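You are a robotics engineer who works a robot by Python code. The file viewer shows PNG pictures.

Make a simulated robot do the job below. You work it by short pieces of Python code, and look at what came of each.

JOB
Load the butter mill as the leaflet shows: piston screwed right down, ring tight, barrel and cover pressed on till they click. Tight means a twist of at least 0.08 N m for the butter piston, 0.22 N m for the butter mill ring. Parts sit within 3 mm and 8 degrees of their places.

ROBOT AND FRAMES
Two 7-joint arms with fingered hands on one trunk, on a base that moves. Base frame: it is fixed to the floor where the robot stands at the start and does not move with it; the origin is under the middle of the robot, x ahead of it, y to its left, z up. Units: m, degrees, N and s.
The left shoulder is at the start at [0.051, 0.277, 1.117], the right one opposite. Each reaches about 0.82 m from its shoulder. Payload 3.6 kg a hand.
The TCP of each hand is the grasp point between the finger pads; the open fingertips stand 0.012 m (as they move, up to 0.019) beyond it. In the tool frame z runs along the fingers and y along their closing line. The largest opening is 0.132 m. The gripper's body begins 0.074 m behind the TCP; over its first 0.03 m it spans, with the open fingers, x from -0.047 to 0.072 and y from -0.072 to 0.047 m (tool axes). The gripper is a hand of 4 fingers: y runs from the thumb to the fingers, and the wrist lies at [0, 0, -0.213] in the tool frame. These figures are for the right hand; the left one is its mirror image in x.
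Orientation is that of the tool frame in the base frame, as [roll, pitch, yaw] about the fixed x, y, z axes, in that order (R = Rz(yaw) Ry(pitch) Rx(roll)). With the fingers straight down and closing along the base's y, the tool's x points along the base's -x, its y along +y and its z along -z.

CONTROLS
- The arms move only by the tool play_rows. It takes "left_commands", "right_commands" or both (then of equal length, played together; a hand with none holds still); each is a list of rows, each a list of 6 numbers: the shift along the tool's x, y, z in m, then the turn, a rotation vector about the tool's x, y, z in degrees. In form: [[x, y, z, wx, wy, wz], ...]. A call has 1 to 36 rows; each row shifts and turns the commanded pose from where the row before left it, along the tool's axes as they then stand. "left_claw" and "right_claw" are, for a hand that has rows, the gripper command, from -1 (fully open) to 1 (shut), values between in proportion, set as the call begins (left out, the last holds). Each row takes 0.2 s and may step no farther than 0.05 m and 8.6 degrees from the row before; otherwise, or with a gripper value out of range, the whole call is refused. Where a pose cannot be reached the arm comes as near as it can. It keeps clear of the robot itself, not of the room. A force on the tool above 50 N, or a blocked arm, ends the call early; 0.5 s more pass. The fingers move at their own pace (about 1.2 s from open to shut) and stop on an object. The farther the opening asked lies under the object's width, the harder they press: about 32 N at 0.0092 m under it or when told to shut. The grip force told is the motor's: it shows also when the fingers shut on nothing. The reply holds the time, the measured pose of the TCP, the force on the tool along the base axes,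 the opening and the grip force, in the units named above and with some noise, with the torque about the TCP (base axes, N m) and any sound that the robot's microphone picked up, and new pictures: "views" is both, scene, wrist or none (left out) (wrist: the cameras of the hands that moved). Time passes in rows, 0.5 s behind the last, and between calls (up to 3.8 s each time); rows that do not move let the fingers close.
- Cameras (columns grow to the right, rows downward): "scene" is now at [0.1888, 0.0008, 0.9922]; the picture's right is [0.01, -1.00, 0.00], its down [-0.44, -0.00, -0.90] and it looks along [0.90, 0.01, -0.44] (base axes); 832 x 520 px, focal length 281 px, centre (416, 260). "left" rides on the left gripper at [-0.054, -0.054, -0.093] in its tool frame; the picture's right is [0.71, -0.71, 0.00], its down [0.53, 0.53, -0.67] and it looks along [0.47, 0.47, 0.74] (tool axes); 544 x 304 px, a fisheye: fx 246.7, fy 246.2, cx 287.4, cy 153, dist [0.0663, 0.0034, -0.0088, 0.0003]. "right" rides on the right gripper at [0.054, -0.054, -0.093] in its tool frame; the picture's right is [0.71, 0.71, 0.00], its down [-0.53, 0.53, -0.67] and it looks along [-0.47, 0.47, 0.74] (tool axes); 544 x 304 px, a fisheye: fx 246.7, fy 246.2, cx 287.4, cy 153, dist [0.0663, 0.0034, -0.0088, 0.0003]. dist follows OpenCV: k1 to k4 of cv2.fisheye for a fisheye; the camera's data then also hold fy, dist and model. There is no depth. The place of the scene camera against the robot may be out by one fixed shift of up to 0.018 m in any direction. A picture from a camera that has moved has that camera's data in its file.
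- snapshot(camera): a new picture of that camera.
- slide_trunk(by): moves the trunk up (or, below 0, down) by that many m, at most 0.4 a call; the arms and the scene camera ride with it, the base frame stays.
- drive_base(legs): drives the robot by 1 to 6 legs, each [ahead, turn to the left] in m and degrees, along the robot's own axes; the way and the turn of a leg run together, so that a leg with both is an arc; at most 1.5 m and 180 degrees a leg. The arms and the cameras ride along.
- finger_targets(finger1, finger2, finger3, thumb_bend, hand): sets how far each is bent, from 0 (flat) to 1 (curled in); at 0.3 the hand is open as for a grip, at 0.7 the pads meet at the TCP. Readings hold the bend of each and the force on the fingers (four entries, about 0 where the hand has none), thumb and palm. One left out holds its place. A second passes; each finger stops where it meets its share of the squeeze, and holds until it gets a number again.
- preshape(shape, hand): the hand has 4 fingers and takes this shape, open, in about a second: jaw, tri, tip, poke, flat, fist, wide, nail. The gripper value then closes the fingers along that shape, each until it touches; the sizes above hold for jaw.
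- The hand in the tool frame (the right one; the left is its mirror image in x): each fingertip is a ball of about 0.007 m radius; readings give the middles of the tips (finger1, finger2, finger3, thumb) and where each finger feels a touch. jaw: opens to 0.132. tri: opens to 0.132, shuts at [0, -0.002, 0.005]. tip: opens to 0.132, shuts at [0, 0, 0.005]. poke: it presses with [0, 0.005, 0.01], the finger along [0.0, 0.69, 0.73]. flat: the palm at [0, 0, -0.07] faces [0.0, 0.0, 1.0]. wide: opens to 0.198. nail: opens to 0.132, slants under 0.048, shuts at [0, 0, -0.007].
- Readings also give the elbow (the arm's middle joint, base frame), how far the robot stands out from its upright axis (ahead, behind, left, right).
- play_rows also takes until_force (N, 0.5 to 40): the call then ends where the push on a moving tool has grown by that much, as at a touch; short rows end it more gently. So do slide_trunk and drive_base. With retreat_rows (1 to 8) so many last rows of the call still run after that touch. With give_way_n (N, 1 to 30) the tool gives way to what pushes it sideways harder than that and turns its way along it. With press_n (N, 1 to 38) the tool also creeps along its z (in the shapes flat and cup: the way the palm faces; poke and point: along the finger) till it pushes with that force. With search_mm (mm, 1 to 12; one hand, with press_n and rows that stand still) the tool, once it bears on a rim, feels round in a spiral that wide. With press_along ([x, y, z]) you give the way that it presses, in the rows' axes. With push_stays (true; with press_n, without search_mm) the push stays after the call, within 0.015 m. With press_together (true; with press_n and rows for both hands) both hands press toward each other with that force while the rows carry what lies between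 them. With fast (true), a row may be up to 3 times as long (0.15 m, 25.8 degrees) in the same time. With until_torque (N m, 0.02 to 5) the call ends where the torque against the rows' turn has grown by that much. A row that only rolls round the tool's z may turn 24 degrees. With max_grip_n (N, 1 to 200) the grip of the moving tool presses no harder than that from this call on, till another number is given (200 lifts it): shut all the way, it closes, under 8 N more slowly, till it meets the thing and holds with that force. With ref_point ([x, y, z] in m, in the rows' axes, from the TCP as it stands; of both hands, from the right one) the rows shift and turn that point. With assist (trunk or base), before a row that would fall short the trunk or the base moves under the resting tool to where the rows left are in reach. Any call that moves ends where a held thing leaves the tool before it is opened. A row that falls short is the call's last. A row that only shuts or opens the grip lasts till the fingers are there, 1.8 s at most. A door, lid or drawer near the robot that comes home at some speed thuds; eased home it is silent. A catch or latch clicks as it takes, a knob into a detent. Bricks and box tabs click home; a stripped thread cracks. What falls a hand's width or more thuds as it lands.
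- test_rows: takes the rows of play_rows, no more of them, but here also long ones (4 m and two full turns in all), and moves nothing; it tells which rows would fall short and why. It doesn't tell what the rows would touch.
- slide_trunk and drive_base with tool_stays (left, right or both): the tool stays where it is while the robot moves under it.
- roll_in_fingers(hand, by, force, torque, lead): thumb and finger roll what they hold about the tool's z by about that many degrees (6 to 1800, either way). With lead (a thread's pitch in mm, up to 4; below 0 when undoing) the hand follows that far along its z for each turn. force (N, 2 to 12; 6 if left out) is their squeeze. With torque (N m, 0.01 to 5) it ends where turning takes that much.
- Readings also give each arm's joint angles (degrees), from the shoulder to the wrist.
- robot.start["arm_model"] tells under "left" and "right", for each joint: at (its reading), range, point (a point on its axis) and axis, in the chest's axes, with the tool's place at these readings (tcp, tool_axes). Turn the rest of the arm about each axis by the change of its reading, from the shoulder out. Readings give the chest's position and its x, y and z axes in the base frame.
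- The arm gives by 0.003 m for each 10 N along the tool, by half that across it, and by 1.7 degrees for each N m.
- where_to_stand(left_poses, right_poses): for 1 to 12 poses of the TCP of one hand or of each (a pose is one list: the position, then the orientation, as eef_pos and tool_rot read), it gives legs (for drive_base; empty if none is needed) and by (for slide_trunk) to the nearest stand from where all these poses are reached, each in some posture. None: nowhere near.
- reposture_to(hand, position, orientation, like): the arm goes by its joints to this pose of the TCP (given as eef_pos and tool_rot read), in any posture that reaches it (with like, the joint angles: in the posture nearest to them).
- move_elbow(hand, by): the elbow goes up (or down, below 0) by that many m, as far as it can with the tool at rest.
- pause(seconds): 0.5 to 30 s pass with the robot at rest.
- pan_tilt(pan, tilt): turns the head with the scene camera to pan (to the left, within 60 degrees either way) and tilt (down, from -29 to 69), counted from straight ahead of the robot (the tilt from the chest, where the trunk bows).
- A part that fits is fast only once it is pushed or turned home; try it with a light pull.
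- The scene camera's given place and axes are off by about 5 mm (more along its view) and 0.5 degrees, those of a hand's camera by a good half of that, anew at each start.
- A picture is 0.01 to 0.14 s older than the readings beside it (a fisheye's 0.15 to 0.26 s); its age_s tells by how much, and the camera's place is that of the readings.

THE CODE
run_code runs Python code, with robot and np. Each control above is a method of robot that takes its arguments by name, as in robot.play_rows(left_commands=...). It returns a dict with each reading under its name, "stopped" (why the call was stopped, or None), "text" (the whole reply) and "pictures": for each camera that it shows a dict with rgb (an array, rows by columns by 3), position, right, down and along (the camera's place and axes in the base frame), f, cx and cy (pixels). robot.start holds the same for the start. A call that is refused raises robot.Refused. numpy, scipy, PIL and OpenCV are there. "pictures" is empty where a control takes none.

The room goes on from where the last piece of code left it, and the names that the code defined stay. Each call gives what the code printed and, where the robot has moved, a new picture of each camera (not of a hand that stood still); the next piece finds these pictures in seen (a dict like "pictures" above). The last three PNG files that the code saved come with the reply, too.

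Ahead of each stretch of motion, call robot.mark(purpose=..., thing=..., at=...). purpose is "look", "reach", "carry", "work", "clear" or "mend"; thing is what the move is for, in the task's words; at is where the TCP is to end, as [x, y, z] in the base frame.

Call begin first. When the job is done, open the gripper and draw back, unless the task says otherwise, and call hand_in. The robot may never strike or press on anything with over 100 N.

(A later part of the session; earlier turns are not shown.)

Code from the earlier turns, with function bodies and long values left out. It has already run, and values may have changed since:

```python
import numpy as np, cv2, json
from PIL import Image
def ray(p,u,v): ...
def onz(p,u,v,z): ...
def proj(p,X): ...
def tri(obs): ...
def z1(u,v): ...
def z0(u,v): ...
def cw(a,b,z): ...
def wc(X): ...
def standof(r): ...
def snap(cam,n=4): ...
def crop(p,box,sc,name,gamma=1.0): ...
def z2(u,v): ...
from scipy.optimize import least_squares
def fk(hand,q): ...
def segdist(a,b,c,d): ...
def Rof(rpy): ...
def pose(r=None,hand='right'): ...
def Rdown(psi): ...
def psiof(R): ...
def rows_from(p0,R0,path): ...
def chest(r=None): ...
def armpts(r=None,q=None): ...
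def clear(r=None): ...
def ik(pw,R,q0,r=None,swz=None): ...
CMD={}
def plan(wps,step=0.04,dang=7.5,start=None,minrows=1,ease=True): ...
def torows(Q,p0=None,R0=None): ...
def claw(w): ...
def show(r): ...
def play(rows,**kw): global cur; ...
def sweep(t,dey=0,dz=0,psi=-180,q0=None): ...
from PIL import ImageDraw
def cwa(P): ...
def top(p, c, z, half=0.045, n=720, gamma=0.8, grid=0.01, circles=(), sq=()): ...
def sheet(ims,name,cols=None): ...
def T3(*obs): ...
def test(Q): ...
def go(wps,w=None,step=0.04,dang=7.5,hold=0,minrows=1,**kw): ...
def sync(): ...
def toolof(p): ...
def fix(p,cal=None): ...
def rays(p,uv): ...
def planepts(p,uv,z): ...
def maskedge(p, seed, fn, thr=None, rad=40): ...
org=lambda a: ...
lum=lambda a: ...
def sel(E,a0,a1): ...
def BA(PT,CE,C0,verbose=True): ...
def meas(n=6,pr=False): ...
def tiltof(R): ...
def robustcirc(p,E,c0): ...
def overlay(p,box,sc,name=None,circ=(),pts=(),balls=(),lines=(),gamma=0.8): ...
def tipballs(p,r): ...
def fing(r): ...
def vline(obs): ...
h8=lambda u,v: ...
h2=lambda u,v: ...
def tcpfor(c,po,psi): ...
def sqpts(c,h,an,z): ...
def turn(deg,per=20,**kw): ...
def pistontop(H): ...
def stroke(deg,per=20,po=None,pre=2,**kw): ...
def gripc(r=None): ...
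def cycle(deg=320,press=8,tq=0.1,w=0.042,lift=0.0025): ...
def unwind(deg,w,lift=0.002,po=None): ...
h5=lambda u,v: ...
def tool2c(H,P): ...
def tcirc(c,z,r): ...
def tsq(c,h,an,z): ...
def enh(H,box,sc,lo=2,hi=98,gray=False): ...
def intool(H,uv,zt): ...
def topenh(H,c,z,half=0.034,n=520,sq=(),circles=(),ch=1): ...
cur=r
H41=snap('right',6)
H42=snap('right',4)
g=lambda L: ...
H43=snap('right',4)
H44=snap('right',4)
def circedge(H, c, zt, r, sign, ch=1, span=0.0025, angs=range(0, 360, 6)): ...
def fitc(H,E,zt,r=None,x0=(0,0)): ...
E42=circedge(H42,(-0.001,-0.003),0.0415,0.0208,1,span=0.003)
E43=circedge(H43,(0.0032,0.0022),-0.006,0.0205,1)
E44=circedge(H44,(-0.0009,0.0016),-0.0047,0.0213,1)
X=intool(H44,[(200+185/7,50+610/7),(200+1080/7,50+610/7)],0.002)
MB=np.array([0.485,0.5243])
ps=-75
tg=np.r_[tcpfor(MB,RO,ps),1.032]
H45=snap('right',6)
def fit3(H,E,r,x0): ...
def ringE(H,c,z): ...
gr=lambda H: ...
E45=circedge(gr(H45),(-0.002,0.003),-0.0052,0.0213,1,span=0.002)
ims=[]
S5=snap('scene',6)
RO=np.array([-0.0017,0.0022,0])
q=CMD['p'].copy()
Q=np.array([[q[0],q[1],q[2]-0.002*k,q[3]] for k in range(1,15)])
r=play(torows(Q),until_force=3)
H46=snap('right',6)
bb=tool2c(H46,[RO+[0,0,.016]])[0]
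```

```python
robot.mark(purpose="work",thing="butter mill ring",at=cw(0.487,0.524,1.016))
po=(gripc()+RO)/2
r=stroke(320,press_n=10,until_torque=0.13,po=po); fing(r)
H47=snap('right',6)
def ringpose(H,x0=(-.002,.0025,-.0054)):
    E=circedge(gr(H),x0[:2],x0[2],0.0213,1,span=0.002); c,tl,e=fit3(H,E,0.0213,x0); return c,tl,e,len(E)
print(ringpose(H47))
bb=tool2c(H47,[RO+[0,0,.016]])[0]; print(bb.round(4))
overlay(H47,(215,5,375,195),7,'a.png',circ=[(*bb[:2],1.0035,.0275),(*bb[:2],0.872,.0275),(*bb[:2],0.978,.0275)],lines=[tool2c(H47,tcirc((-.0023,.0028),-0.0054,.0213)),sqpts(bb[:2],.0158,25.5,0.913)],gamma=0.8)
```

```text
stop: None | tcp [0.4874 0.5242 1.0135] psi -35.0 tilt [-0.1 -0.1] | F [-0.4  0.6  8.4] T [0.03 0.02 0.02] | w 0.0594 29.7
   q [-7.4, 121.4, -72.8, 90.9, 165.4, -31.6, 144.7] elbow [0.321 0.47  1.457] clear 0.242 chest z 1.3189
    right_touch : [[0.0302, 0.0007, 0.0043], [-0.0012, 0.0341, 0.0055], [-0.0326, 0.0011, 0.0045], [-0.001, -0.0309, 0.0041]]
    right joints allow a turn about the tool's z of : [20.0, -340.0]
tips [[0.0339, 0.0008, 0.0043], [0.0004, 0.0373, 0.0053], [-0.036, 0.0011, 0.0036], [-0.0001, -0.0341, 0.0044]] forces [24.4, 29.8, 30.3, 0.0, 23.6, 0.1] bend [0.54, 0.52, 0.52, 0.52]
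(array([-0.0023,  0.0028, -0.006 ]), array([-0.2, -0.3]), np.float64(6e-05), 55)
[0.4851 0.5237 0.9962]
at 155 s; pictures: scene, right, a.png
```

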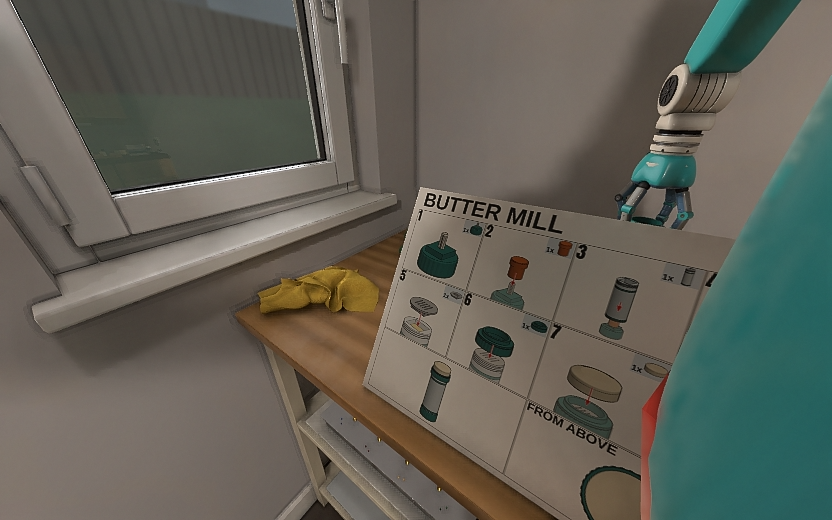

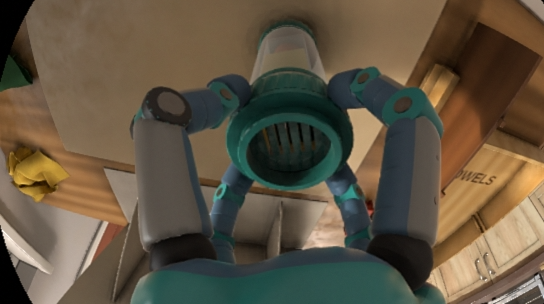

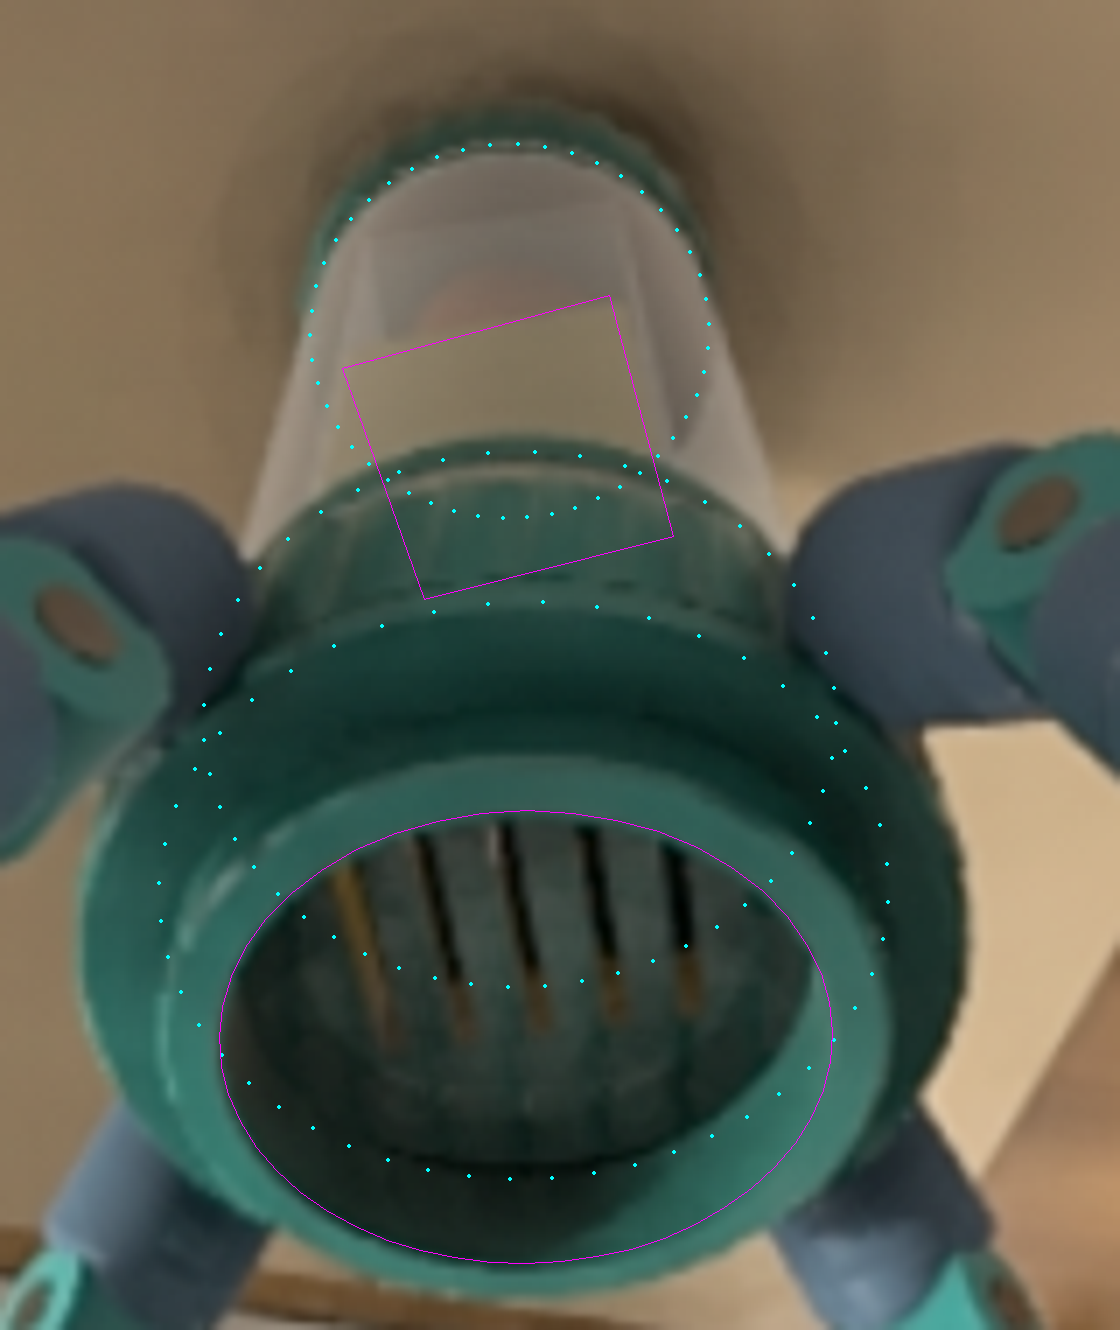

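```python
def unwind2(deg,w,lift,po):
    n=int(np.ceil(deg/23.5)); l0=min(lift,0.003)
    r=play([[0,0,-l0,0,0,0],[0]*6,[0,0,-(lift-l0),0,0,0]]+[[0,0,0,0,0,-deg/n]]*n,right_claw=claw(w),ref_point=[float(v) for v in po])
    CMD['p'][3]+=deg; sync(); return r
robot.mark(purpose="work",thing="butter mill ring",at=cw(0.487,0.524,1.016))
r=unwind2(320,0.08,0.007,RO)
H48=snap('right',6)
print(ringpose(H48,(-.002,.0025,-.003)))
overlay(H48,(215,5,375,195),7,'a.png',lines=[tool2c(H48,tcirc((-.0023,.0028),-0.003,.0213)),sqpts(bb[:2],.0158,21,0.913)],gamma=0.8)
```

```text
stop: None | tcp [0.4871 0.5233 1.0161] psi -74.7 tilt [-0.  -0.2] | F [-0.2 -0.8  0.6] T [ 0.    0.   -0.01] | w 0.0801 0.1
   q [59.3, 124.4, -123.1, 90.8, 130.8, -39.5, -154.4] elbow [0.32  0.411 1.442] clear 0.247 chest z 1.319
    right joints allow a turn about the tool's z of : [340.0, -20.0]
(array([-0.0025,  0.0031, -0.0036]), array([-0.1, -0.1]), np.float64(8e-05), 57)
at 159 s; pictures: scene, right, a.png
```

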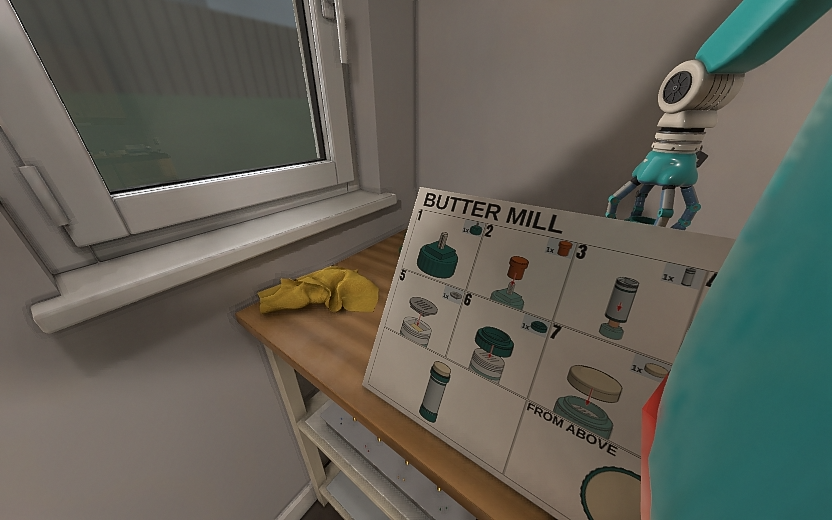

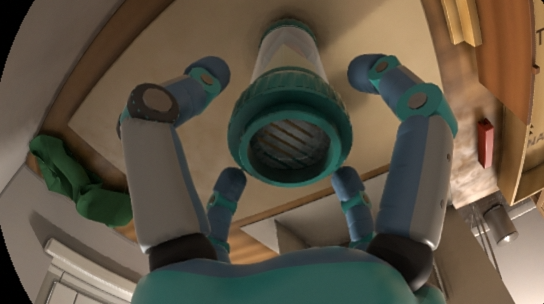

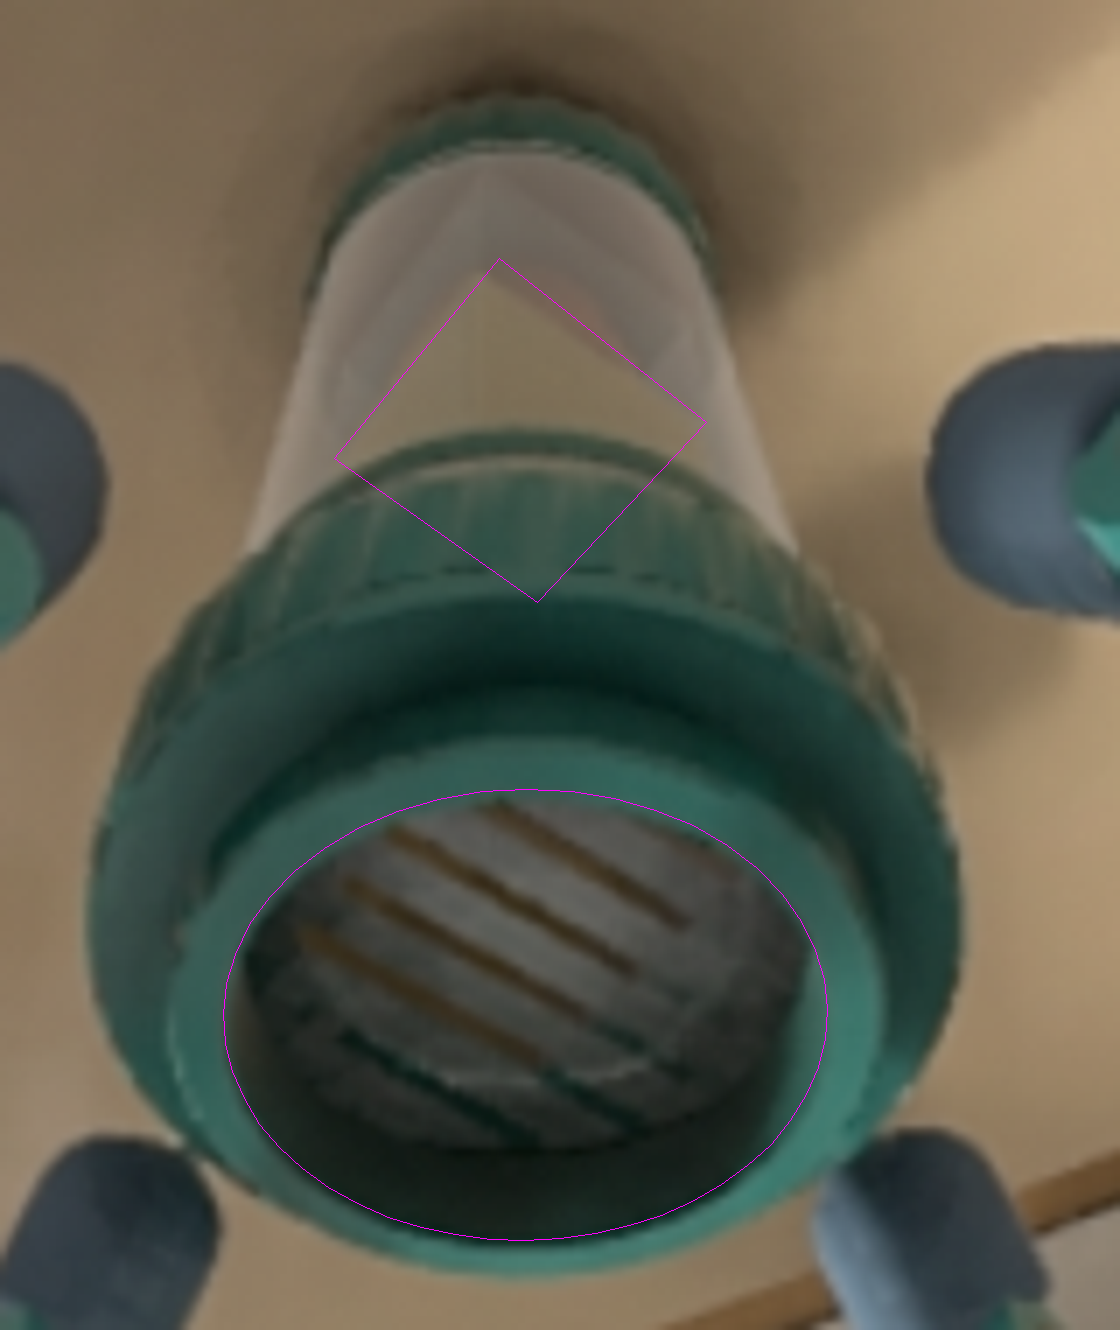

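```python
robot.mark(purpose="work",thing="butter mill ring",at=cw(0.487,0.524,1.011))
r=play([[0]*6]*2,right_claw=1.0); fing(r)
r=stroke(325,press_n=16,until_torque=0.15,po=gripc(),pre=3); fing(r)
H49=snap('right',6); c,tl,e,n=ringpose(H49,(-.002,.0025,-.007)); print(c,tl,e,n,'lip top',cur['right_eef_pos'][2]-c[2])
bb=tool2c(H49,[c])[0]; print(bb.round(4))
overlay(H49,(215,5,375,205),6.5,'a.png',circ=[(*bb[:2],0.872,.0275)],lines=[tool2c(H49,tcirc(c[:2],c[2],.0213)),sqpts(bb[:2],.0158,22,0.913)],gamma=0.8)
```

```text
stop: None | tcp [0.488  0.5228 1.0156] psi -74.9 tilt [-0. -0.] | F [-0.7  0.6 -0.6] T [ 0.04 -0.01 -0.01] | w 0.0576 30.7
   q [59.3, 124.3, -123.1, 90.8, 130.9, -39.4, -154.3] elbow [0.325 0.409 1.439] clear 0.246 chest z 1.3189
    left_mean force : [-0.09, -0.11, -0.04]
    right_mean force : [0.11, 0.12, 0.14]
    right_touch : [[0.0317, 0.0005, 0.0047], [-0.0001, 0.0336, 0.0057], [-0.0332, -0.0001, 0.0054], [-0.0004, -0.0296, 0.0051]]
    right joints allow a turn about the tool's z of : [340.0, -20.0]
tips [[0.0355, 0.0009, 0.0051], [0.001, 0.0374, 0.0058], [-0.0357, 0.001, 0.0051], [-0.0004, -0.0329, 0.0047]] forces [25.7, 27.2, 26.3, 0.0, 28.9, 0.0] bend [0.53, 0.52, 0.53, 0.53]
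stop: None | tcp [0.4885 0.5249 1.0113] psi -39.8 tilt [0.1 0.2] | F [-0.1  0.5 12.7] T [0.01 0.04 0.03] | w 0.0577 29.7
   q [8.1, 120.5, -84.9, 91.0, 157.2, -32.1, 154.7] elbow [0.324 0.461 1.454] clear 0.242 chest z 1.3196
    right_touch : [[0.0308, 0.0004, 0.0038], [-0.0005, 0.0339, 0.0043], [-0.0323, 0.0, 0.0035], [-0.0008, -0.0288, 0.0035]]
    right joints allow a turn about the tool's z of : [20.0, -340.0]
tips [[0.0352, -0.0004, 0.0035], [0.0001, 0.0374, 0.0043], [-0.0358, -0.0002, 0.0044], [0.0005, -0.0329, 0.0034]] forces [28.5, 29.7, 29.9, 0.0, 31.0, 0.0] bend [0.54, 0.52, 0.53, 0.53]
[-0.0019  0.0032 -0.0048] [-0.4  0.2] 5e-05 40 lip top 1.0161
[0.4825 0.522  1.0155]
at 165 s; pictures: scene, right, a.png
```

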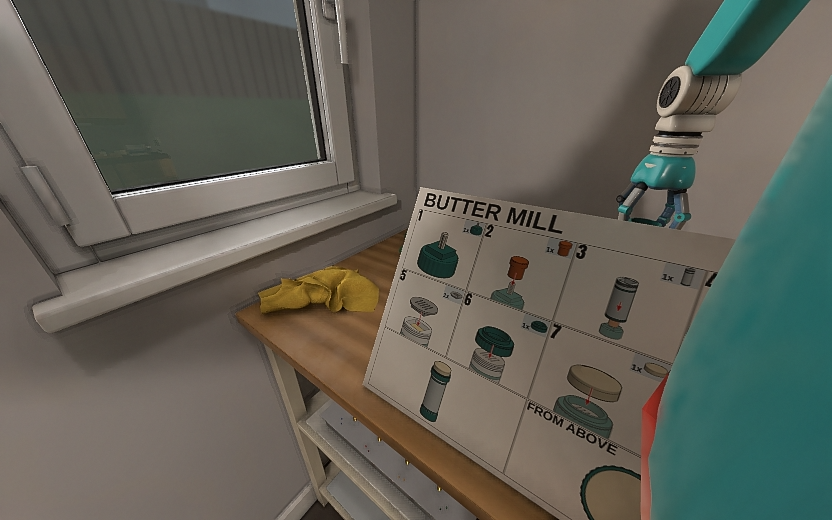

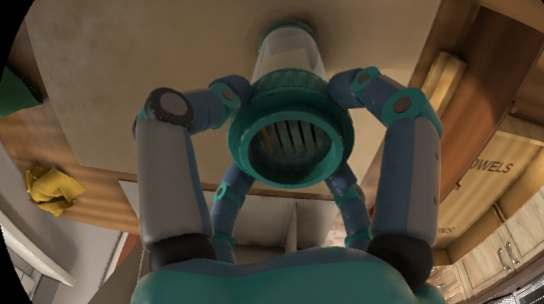

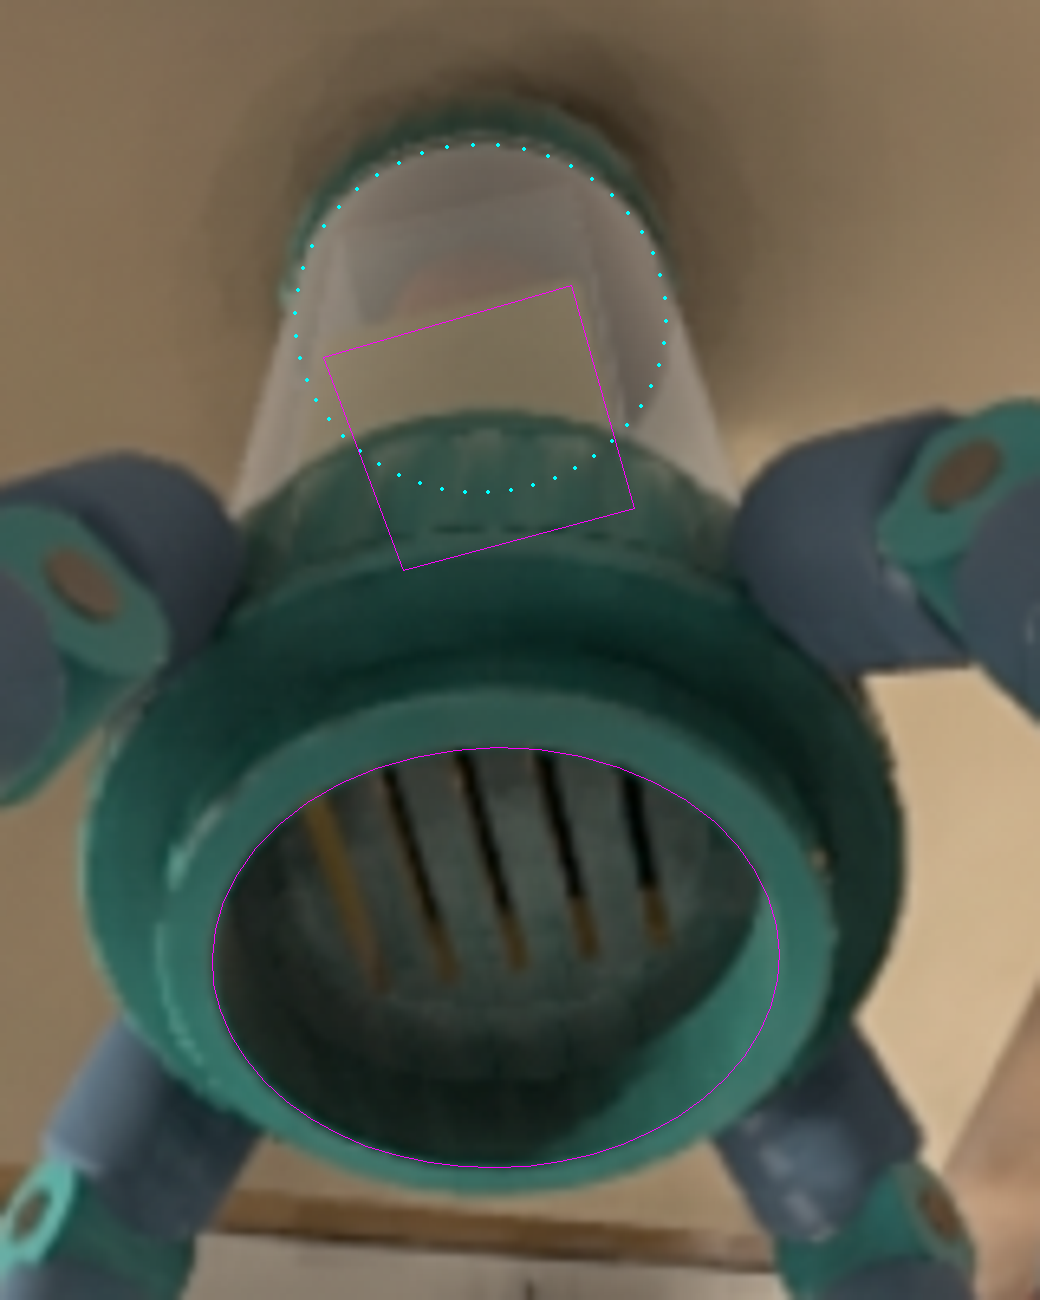

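```python
robot.mark(purpose="work",thing="butter mill ring",at=cw(0.487,0.524,1.009))
r=unwind2(320,0.08,0.008,gripc())
H50=snap('right',4); c,tl,e,n=ringpose(H50,(-.002,.0025,-.003)); print(c,tl,e,n,'lip top',cur['right_eef_pos'][2]-c[2])
assert abs(c[2]+0.003)<0.004 and np.hypot(c[0],c[1])<0.008
r=play([[0]*6]*2,right_claw=1.0); fing(r)
r=stroke(320,press_n=18,until_torque=0.14,po=gripc(),pre=4); fing(r)
H51=snap('right',6); c,tl,e,n=ringpose(H51,(-.002,.0025,-.005)); print(c,tl,e,n,'lip top',cur['right_eef_pos'][2]-c[2])
bb=tool2c(H51,[c])[0]; print(bb.round(4),CMD['p'])
overlay(H51,(215,5,375,205),6.5,'a.png',circ=[(*bb[:2],0.872,.0275)],lines=[tool2c(H51,tcirc(c[:2],c[2],.0213)),sqpts(bb[:2],.0158,21,0.913)],gamma=0.8)
```

```text
stop: None | tcp [0.4876 0.5229 1.0109] psi -79.9 tilt [-0.  -0.4] | F [-0.3 -0.1  0.6] T [-0.04 -0.03  0.  ] | w 0.0804 0.1
   q [57.5, 123.3, -122.6, 90.6, 132.4, -38.4, -150.0] elbow [0.324 0.415 1.44 ] clear 0.246 chest z 1.3194
    right joints allow a turn about the tool's z of : [340.0, -30.0]
[-0.0021  0.0025 -0.0054] [-0.6  0. ] 5e-05 41 lip top 1.0163
stop: None | tcp [0.4859 0.5222 1.0104] psi -80.0 tilt [-0.  -0.4] | F [-0.1 -0.   0.1] T [ 0.01 -0.01 -0.01] | w 0.0576 30.0
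   q [57.4, 123.2, -122.7, 90.6, 132.5, -38.2, -150.0] elbow [0.324 0.417 1.438] clear 0.246 chest z 1.3193
    left_mean force : [0.04, -0.12, -0.12]
    right_mean force : [0.2, 0.15, 0.24]
    right_touch : [[0.0309, 0.0001, 0.0049], [-0.0006, 0.0332, 0.0049], [-0.0334, 0.0002, 0.0052], [-0.0006, -0.0313, 0.0055]]
    right joints allow a turn about the tool's z of : [340.0, -30.0]
tips [[0.034, 0.0006, 0.0052], [0.0003, 0.0362, 0.0053], [-0.0358, 0.0003, 0.0046], [-0.0003, -0.0337, 0.0054]] forces [25.9, 27.1, 26.8, 0.0, 28.6, 0.0] bend [0.54, 0.52, 0.53, 0.53]
stop: None | tcp [0.4869 0.5241 1.0059] psi -39.7 tilt [ 0.2 -0.2] | F [-2.1 -0.8 17.8] T [0.06 0.04 0.  ] | w 0.0581 29.8
   q [9.9, 119.6, -86.4, 90.5, 155.4, -32.0, 156.1] elbow [0.326 0.459 1.451] clear 0.241 chest z 1.3188
    right_touch : [[0.0308, -0.0001, 0.0032], [0.0, 0.0332, 0.0042], [-0.0333, -0.0006, 0.005], [0.0001, -0.0308, 0.0039]]
    right joints allow a turn about the tool's z of : [20.0, -340.0]
tips [[0.0347, 0.0, 0.0046], [-0.0002, 0.0359, 0.0045], [-0.0358, 0.0003, 0.0046], [0.0004, -0.0339, 0.0039]] forces [28.8, 30.1, 29.3, 0.0, 30.5, 0.0] bend [0.54, 0.52, 0.53, 0.52]
[-0.0028  0.0026 -0.0052] [-0.1 -4. ] 0.00011 41 lip top 1.0111
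[0.4841 0.5223 1.0101] [   0.48694955    0.52413103    1.0059     -399.7       ]
at 175 s; pictures: scene, right, a.png
```

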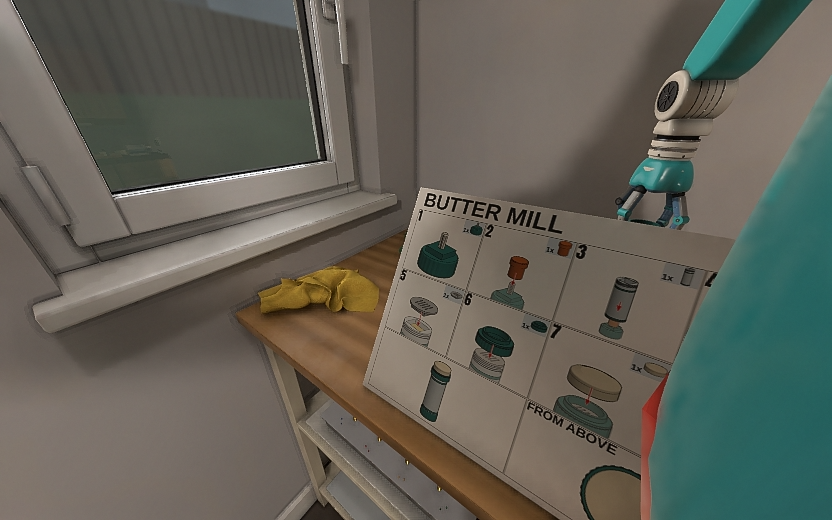

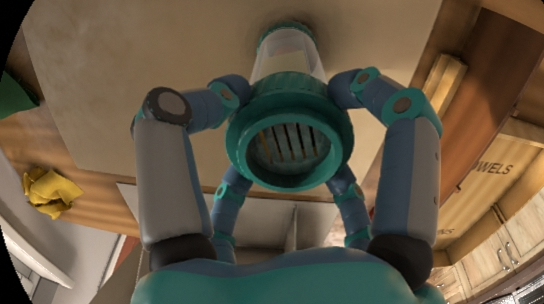

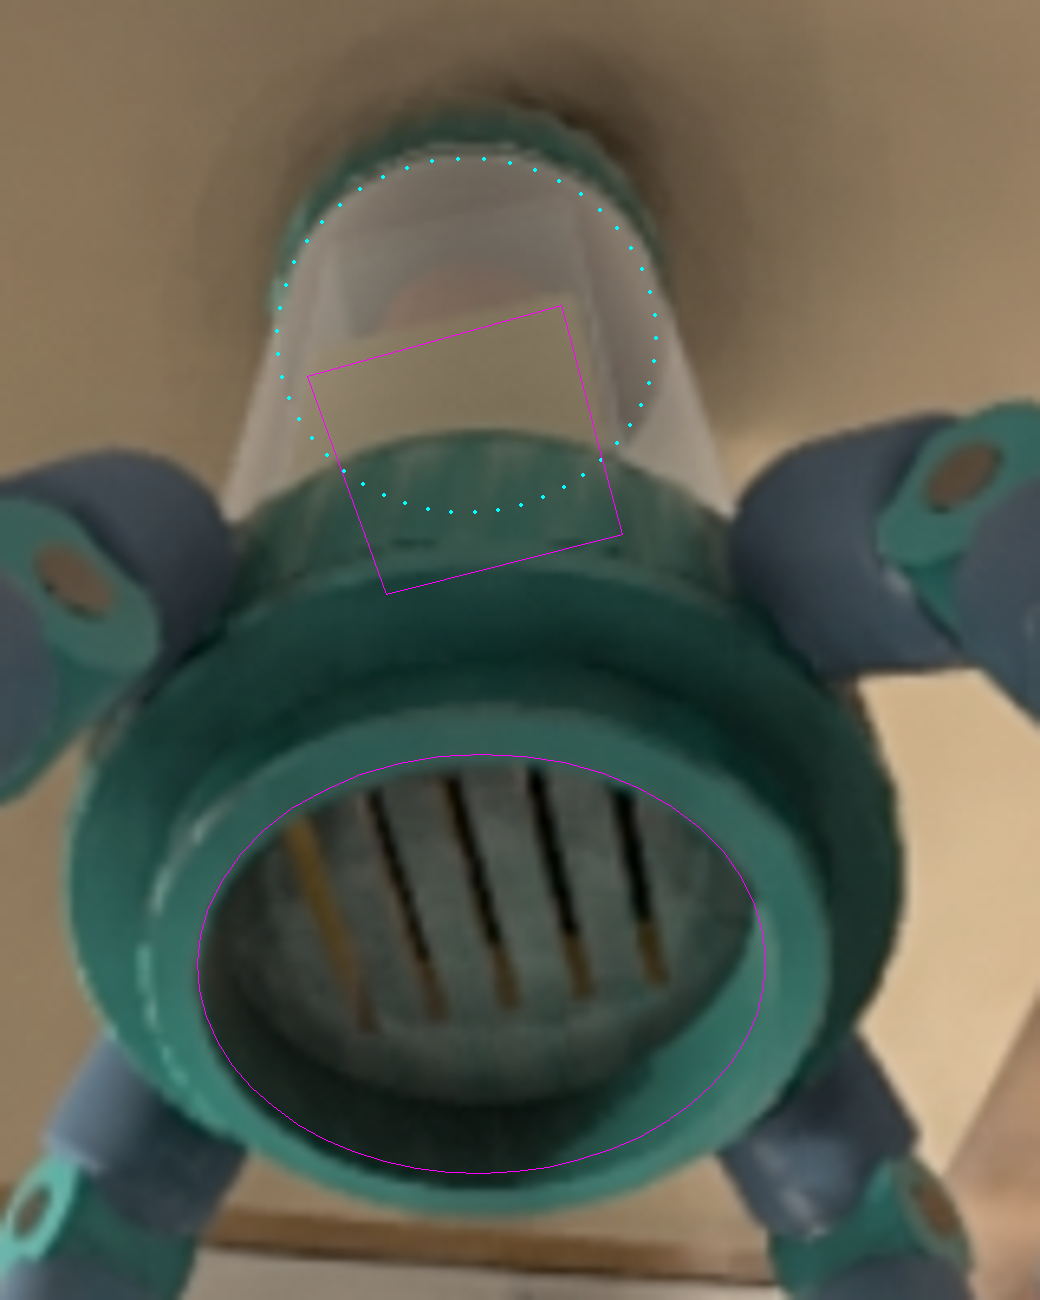

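```python
def ringpose2(H):
    best=None
    for z in (0,-.003,-.006,-.009):
        c,tl,e,n=ringpose(H,(-.002,.0027,z))
        c,tl,e,n=ringpose(H,tuple(c))
        sc=e/np.sqrt(n)
        if best is None or sc<best[0]: best=(sc,c,tl,e,n)
    return best[1:]
c,tl,e,n=ringpose2(H51); print(c,tl,e,n,'lip top',cur['right_eef_pos'][2]-c[2])
robot.mark(purpose="work",thing="butter mill ring",at=cw(0.487,0.524,1.007))
r=unwind2(300,0.08,0.011,gripc())
H52=snap('right',4); c,tl,e,n=ringpose2(H52); print(c,tl,e,n,'lip top',cur['right_eef_pos'][2]-c[2])
assert abs(c[2]+0.003)<0.0045 and np.hypot(c[0],c[1])<0.008
r=play([[0]*6]*2,right_claw=1.0); fing(r)
r=stroke(270,per=12,press_n=20,until_torque=0.16,po=gripc(),pre=5); fing(r)
H53=snap('right',6); c,tl,e,n=ringpose2(H53); print(c,tl,e,n,'lip top',cur['right_eef_pos'][2]-c[2])
bb=tool2c(H53,[c])[0]; print(bb.round(4),CMD['p'])
overlay(H53,(215,5,375,205),6.5,'a.png',circ=[(*bb[:2],0.872,.0275)],lines=[tool2c(H53,tcirc(c[:2],c[2],.0213)),sqpts(bb[:2],.0158,20,0.913)],gamma=0.8)
```

```text
[-0.0022  0.0024 -0.0073] [-0.8  0.2] 6e-05 54 lip top 1.0132
stop: None | tcp [0.4868 0.5216 1.0078] psi -99.9 tilt [ 0.1 -0.2] | F [-0.1  0.5  0.4] T [ 0.   -0.02  0.01] | w 0.0798 0.0
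   q [53.2, 122.4, -120.2, 90.8, 135.0, -36.7, -131.6] elbow [0.329 0.422 1.441] clear 0.245 chest z 1.3188
    right joints allow a turn about the tool's z of : [320.0, -50.0]
[-0.0018  0.0017 -0.0059] [0.1 0.4] 6e-05 60 lip top 1.0137
stop: None | tcp [0.4869 0.522  1.0075] psi -99.9 tilt [ 0.1 -0.2] | F [0.2 0.2 0.3] T [ 0.03  0.   -0.05] | w 0.0581 30.1
   q [53.1, 122.3, -120.1, 90.8, 135.0, -36.7, -131.5] elbow [0.325 0.423 1.439] clear 0.244 chest z 1.3187
    left_mean force : [0.15, -0.1, 0.04]
    right_mean force : [-0.15, -0.13, -0.01]
    right_touch : [[0.0326, -0.0007, 0.0046], [0.0001, 0.0336, 0.0049], [-0.032, -0.0002, 0.0049], [0.0001, -0.0306, 0.0053]]
    right joints allow a turn about the tool's z of : [320.0, -50.0]
tips [[0.0354, 0.0003, 0.0048], [-0.0003, 0.0361, 0.0053], [-0.036, 0.0002, 0.0049], [0.0002, -0.0336, 0.0051]] forces [26.0, 26.8, 25.9, 0.1, 28.8, 0.1] bend [0.53, 0.52, 0.53, 0.53]
stop: stopped in row 20 (right hand): the torque grew by the amount asked; the commanded pose is now the measured one | tcp [0.486  0.5241 1.0057] psi 95.8 tilt [ 0.2 -0.1] | F [-1.4 -0.1  4.6] T [0.04 0.04 0.02] | w 0.0589 30.0
   q [29.0, 120.3, -101.8, 91.4, 146.5, -33.0, 26.2] elbow [0.328 0.445 1.446] clear 0.242 chest z 1.3186
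    right_touch : [[0.0318, 0.0003, 0.0041], [0.0003, 0.0328, 0.0043], [-0.032, 0.0007, 0.0044], [-0.0008, -0.0309, 0.0045]]
    right joints allow a turn about the tool's z of : [150.0, -210.0]
    stopped in row 20 (right hand) : the torque grew by the amount asked; the commanded pose is now the measured one
tips [[0.0352, 0.0003, 0.004], [-0.0002, 0.0362, 0.004], [-0.036, 0.0001, 0.0041], [-0.0005, -0.0342, 0.0035]] forces [28.1, 29.4, 28.1, 0.0, 30.5, 0.1] bend [0.53, 0.52, 0.53, 0.52]
[-0.0017  0.0021 -0.007 ] [ 0.  -0.2] 7e-05 54 lip top 1.0127
[0.487  0.5224 1.0123] [   0.48602776    0.5241487     1.0057     -264.2       ]
at 184 s; pictures: scene, right, a.png
```

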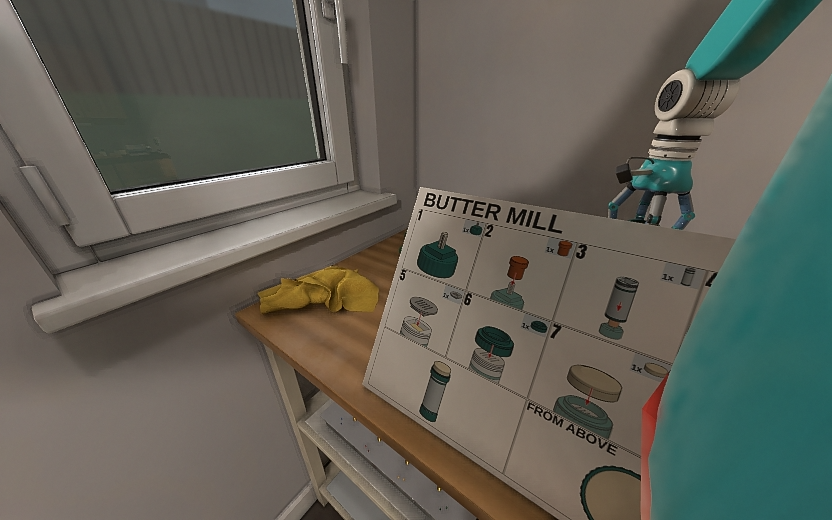

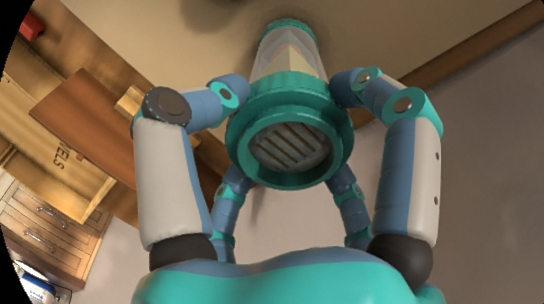

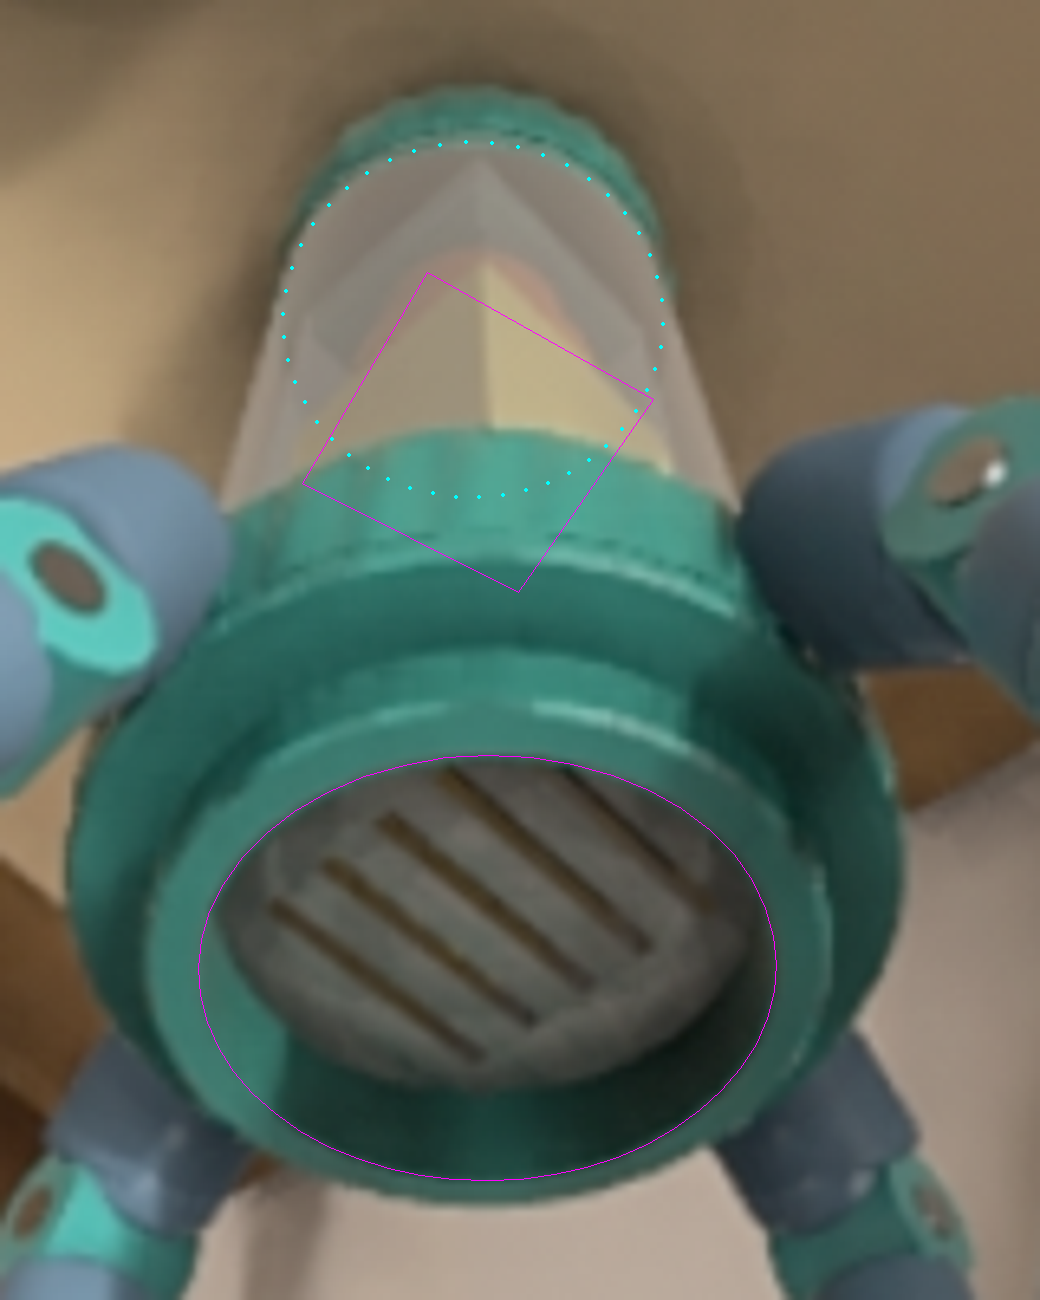

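```python
import inspect
H0=snap('right',3); S0=snap('scene',3)
Image.fromarray(H0['rgb']).resize((1088,608),Image.BICUBIC).save('h0.png')
Image.fromarray(S0['rgb']).resize((1664,1040),Image.BICUBIC).save('s0.png')
```

```text
at 184 s; pictures: h0.png, s0.png
```

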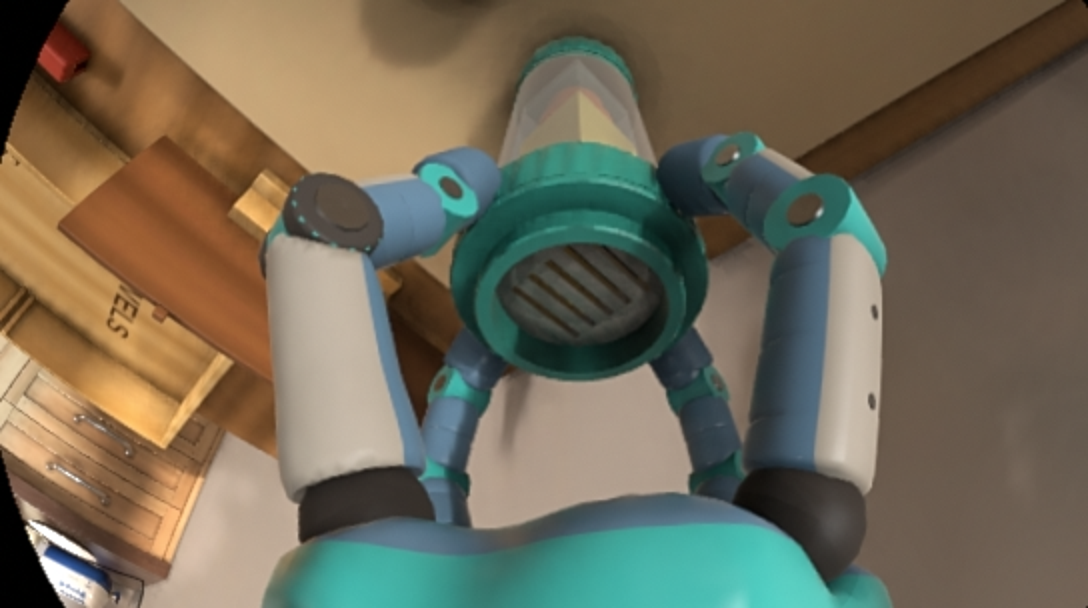

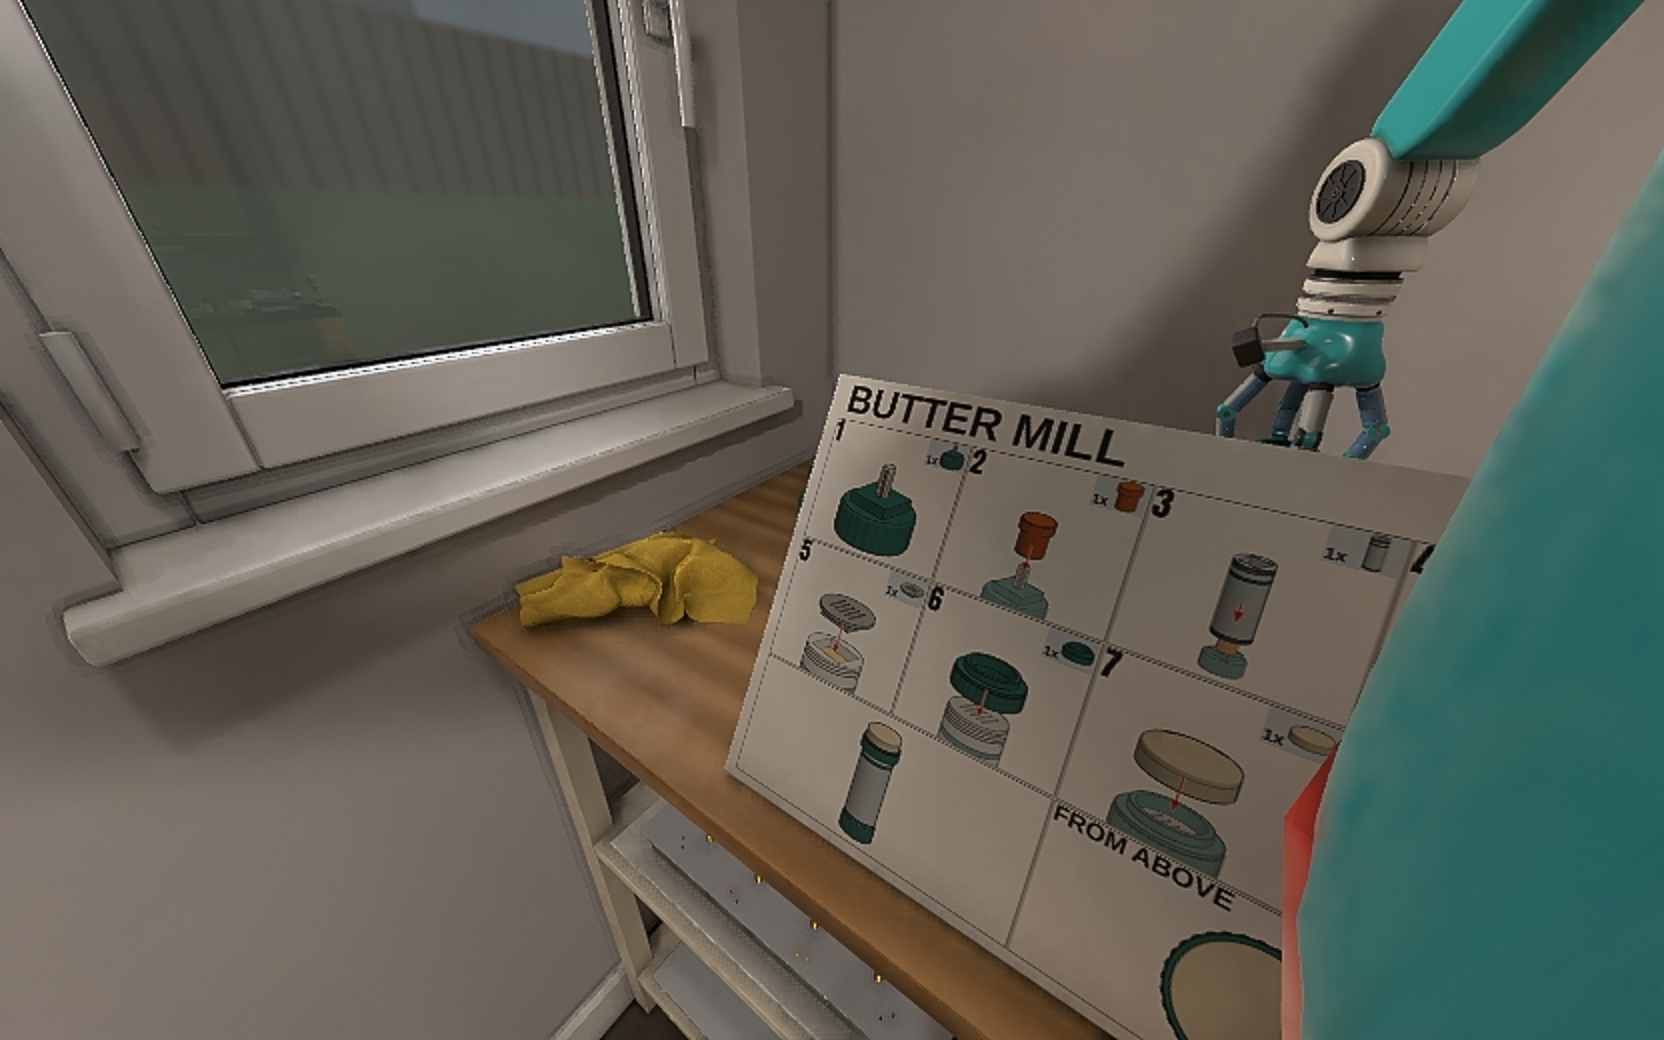

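```python
robot.mark(purpose='work',thing='butter mill ring',at=[float(v) for v in cw(*CMD['p'][:3])])
po=[float(v) for v in gripc()]
r=play([[0]*6]*7+[[0,0,0,0,0,2]]*10+[[0]*6]*3,press_n=27,ref_point=po,until_torque=0.31)
print(r['text'][-900:])
sync(); print(CMD)
H1=snap('right',3)
Image.fromarray(np.vstack([H0['rgb'],H1['rgb']])).resize((1088,1216),Image.BICUBIC).save('h1.png')
```

```text
stop: stopped in row 13 (right hand): the torque grew by the amount asked; the commanded pose is now the measured one | tcp [0.4903 0.5257 1.0052] psi 88.3 tilt [ 0.3 -0. ] | F [-1.4 -0.9  6.5] T [0.1  0.06 0.02] | w 0.0596 30.1
   q [28.1, 119.9, -101.2, 90.5, 147.6, -33.1, 32.7] elbow [0.325 0.447 1.45 ] clear 0.241 chest z 1.3186
    right_touch : [[0.0316, 0.0001, 0.0043], [0.0004, 0.033, 0.0037], [-0.0324, 0.0004, 0.0038], [-0.0006, -0.0311, 0.0041]]
    right joints allow a turn about the tool's z of : [150.0, -210.0]
    stopped in row 13 (right hand) : the torque grew by the amount asked; the commanded pose is now the measured one
end: [0.53, 0.53, 0.53, 0.52]
right_finger forces: [28.9, 29.3, 29.5, 0.0, 31.1, 0.0]
right_fingertips: [[0.0352, 0.0003, 0.004], [-0.0002, 0.0362, 0.004], [-0.036, 0.0001, 0.0041], [-0.0005, -0.0342, 0.0035]]
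right_touch: [[0.0316, 0.0001, 0.0043], [0.0004, 0.033, 0.0037], [-0.0324, 0.0004, 0.0038], [-0.0006, -0.0311, 0.0041]]
right_joint angles: [28.1, 119.9, -101.2, 90.5, 147.6, -33.1, 32.7]
right_elbow: [1.0321, 0.0723, 1.4496]
right joints allow a turn about the tool's z of: [150.0, -210.0]
trunk travel left (down, up): [-0.596, 0.079]
robot x, y, heading: [0.6475, 0.4899, 42.1]
stands out: [0.514, 0.25, 0.534, 0.797]
chest position: [0.6471, 0.4893, 1.3186]
chest axes: [[0.7423, 0.67, -0.0018], [-0.67, 0.7423, -0.0011], [0.0006, 0.0021, 1.0]]
head pan, tilt: [-54.9, 27.9]
stopped in row 13 (right hand): the torque grew by the amount asked; the commanded pose is now the measured one
{'p': array([   0.49025661,    0.52573831,    1.0052    , -271.7       ])}
at 188 s; pictures: scene, right, h1.png
```

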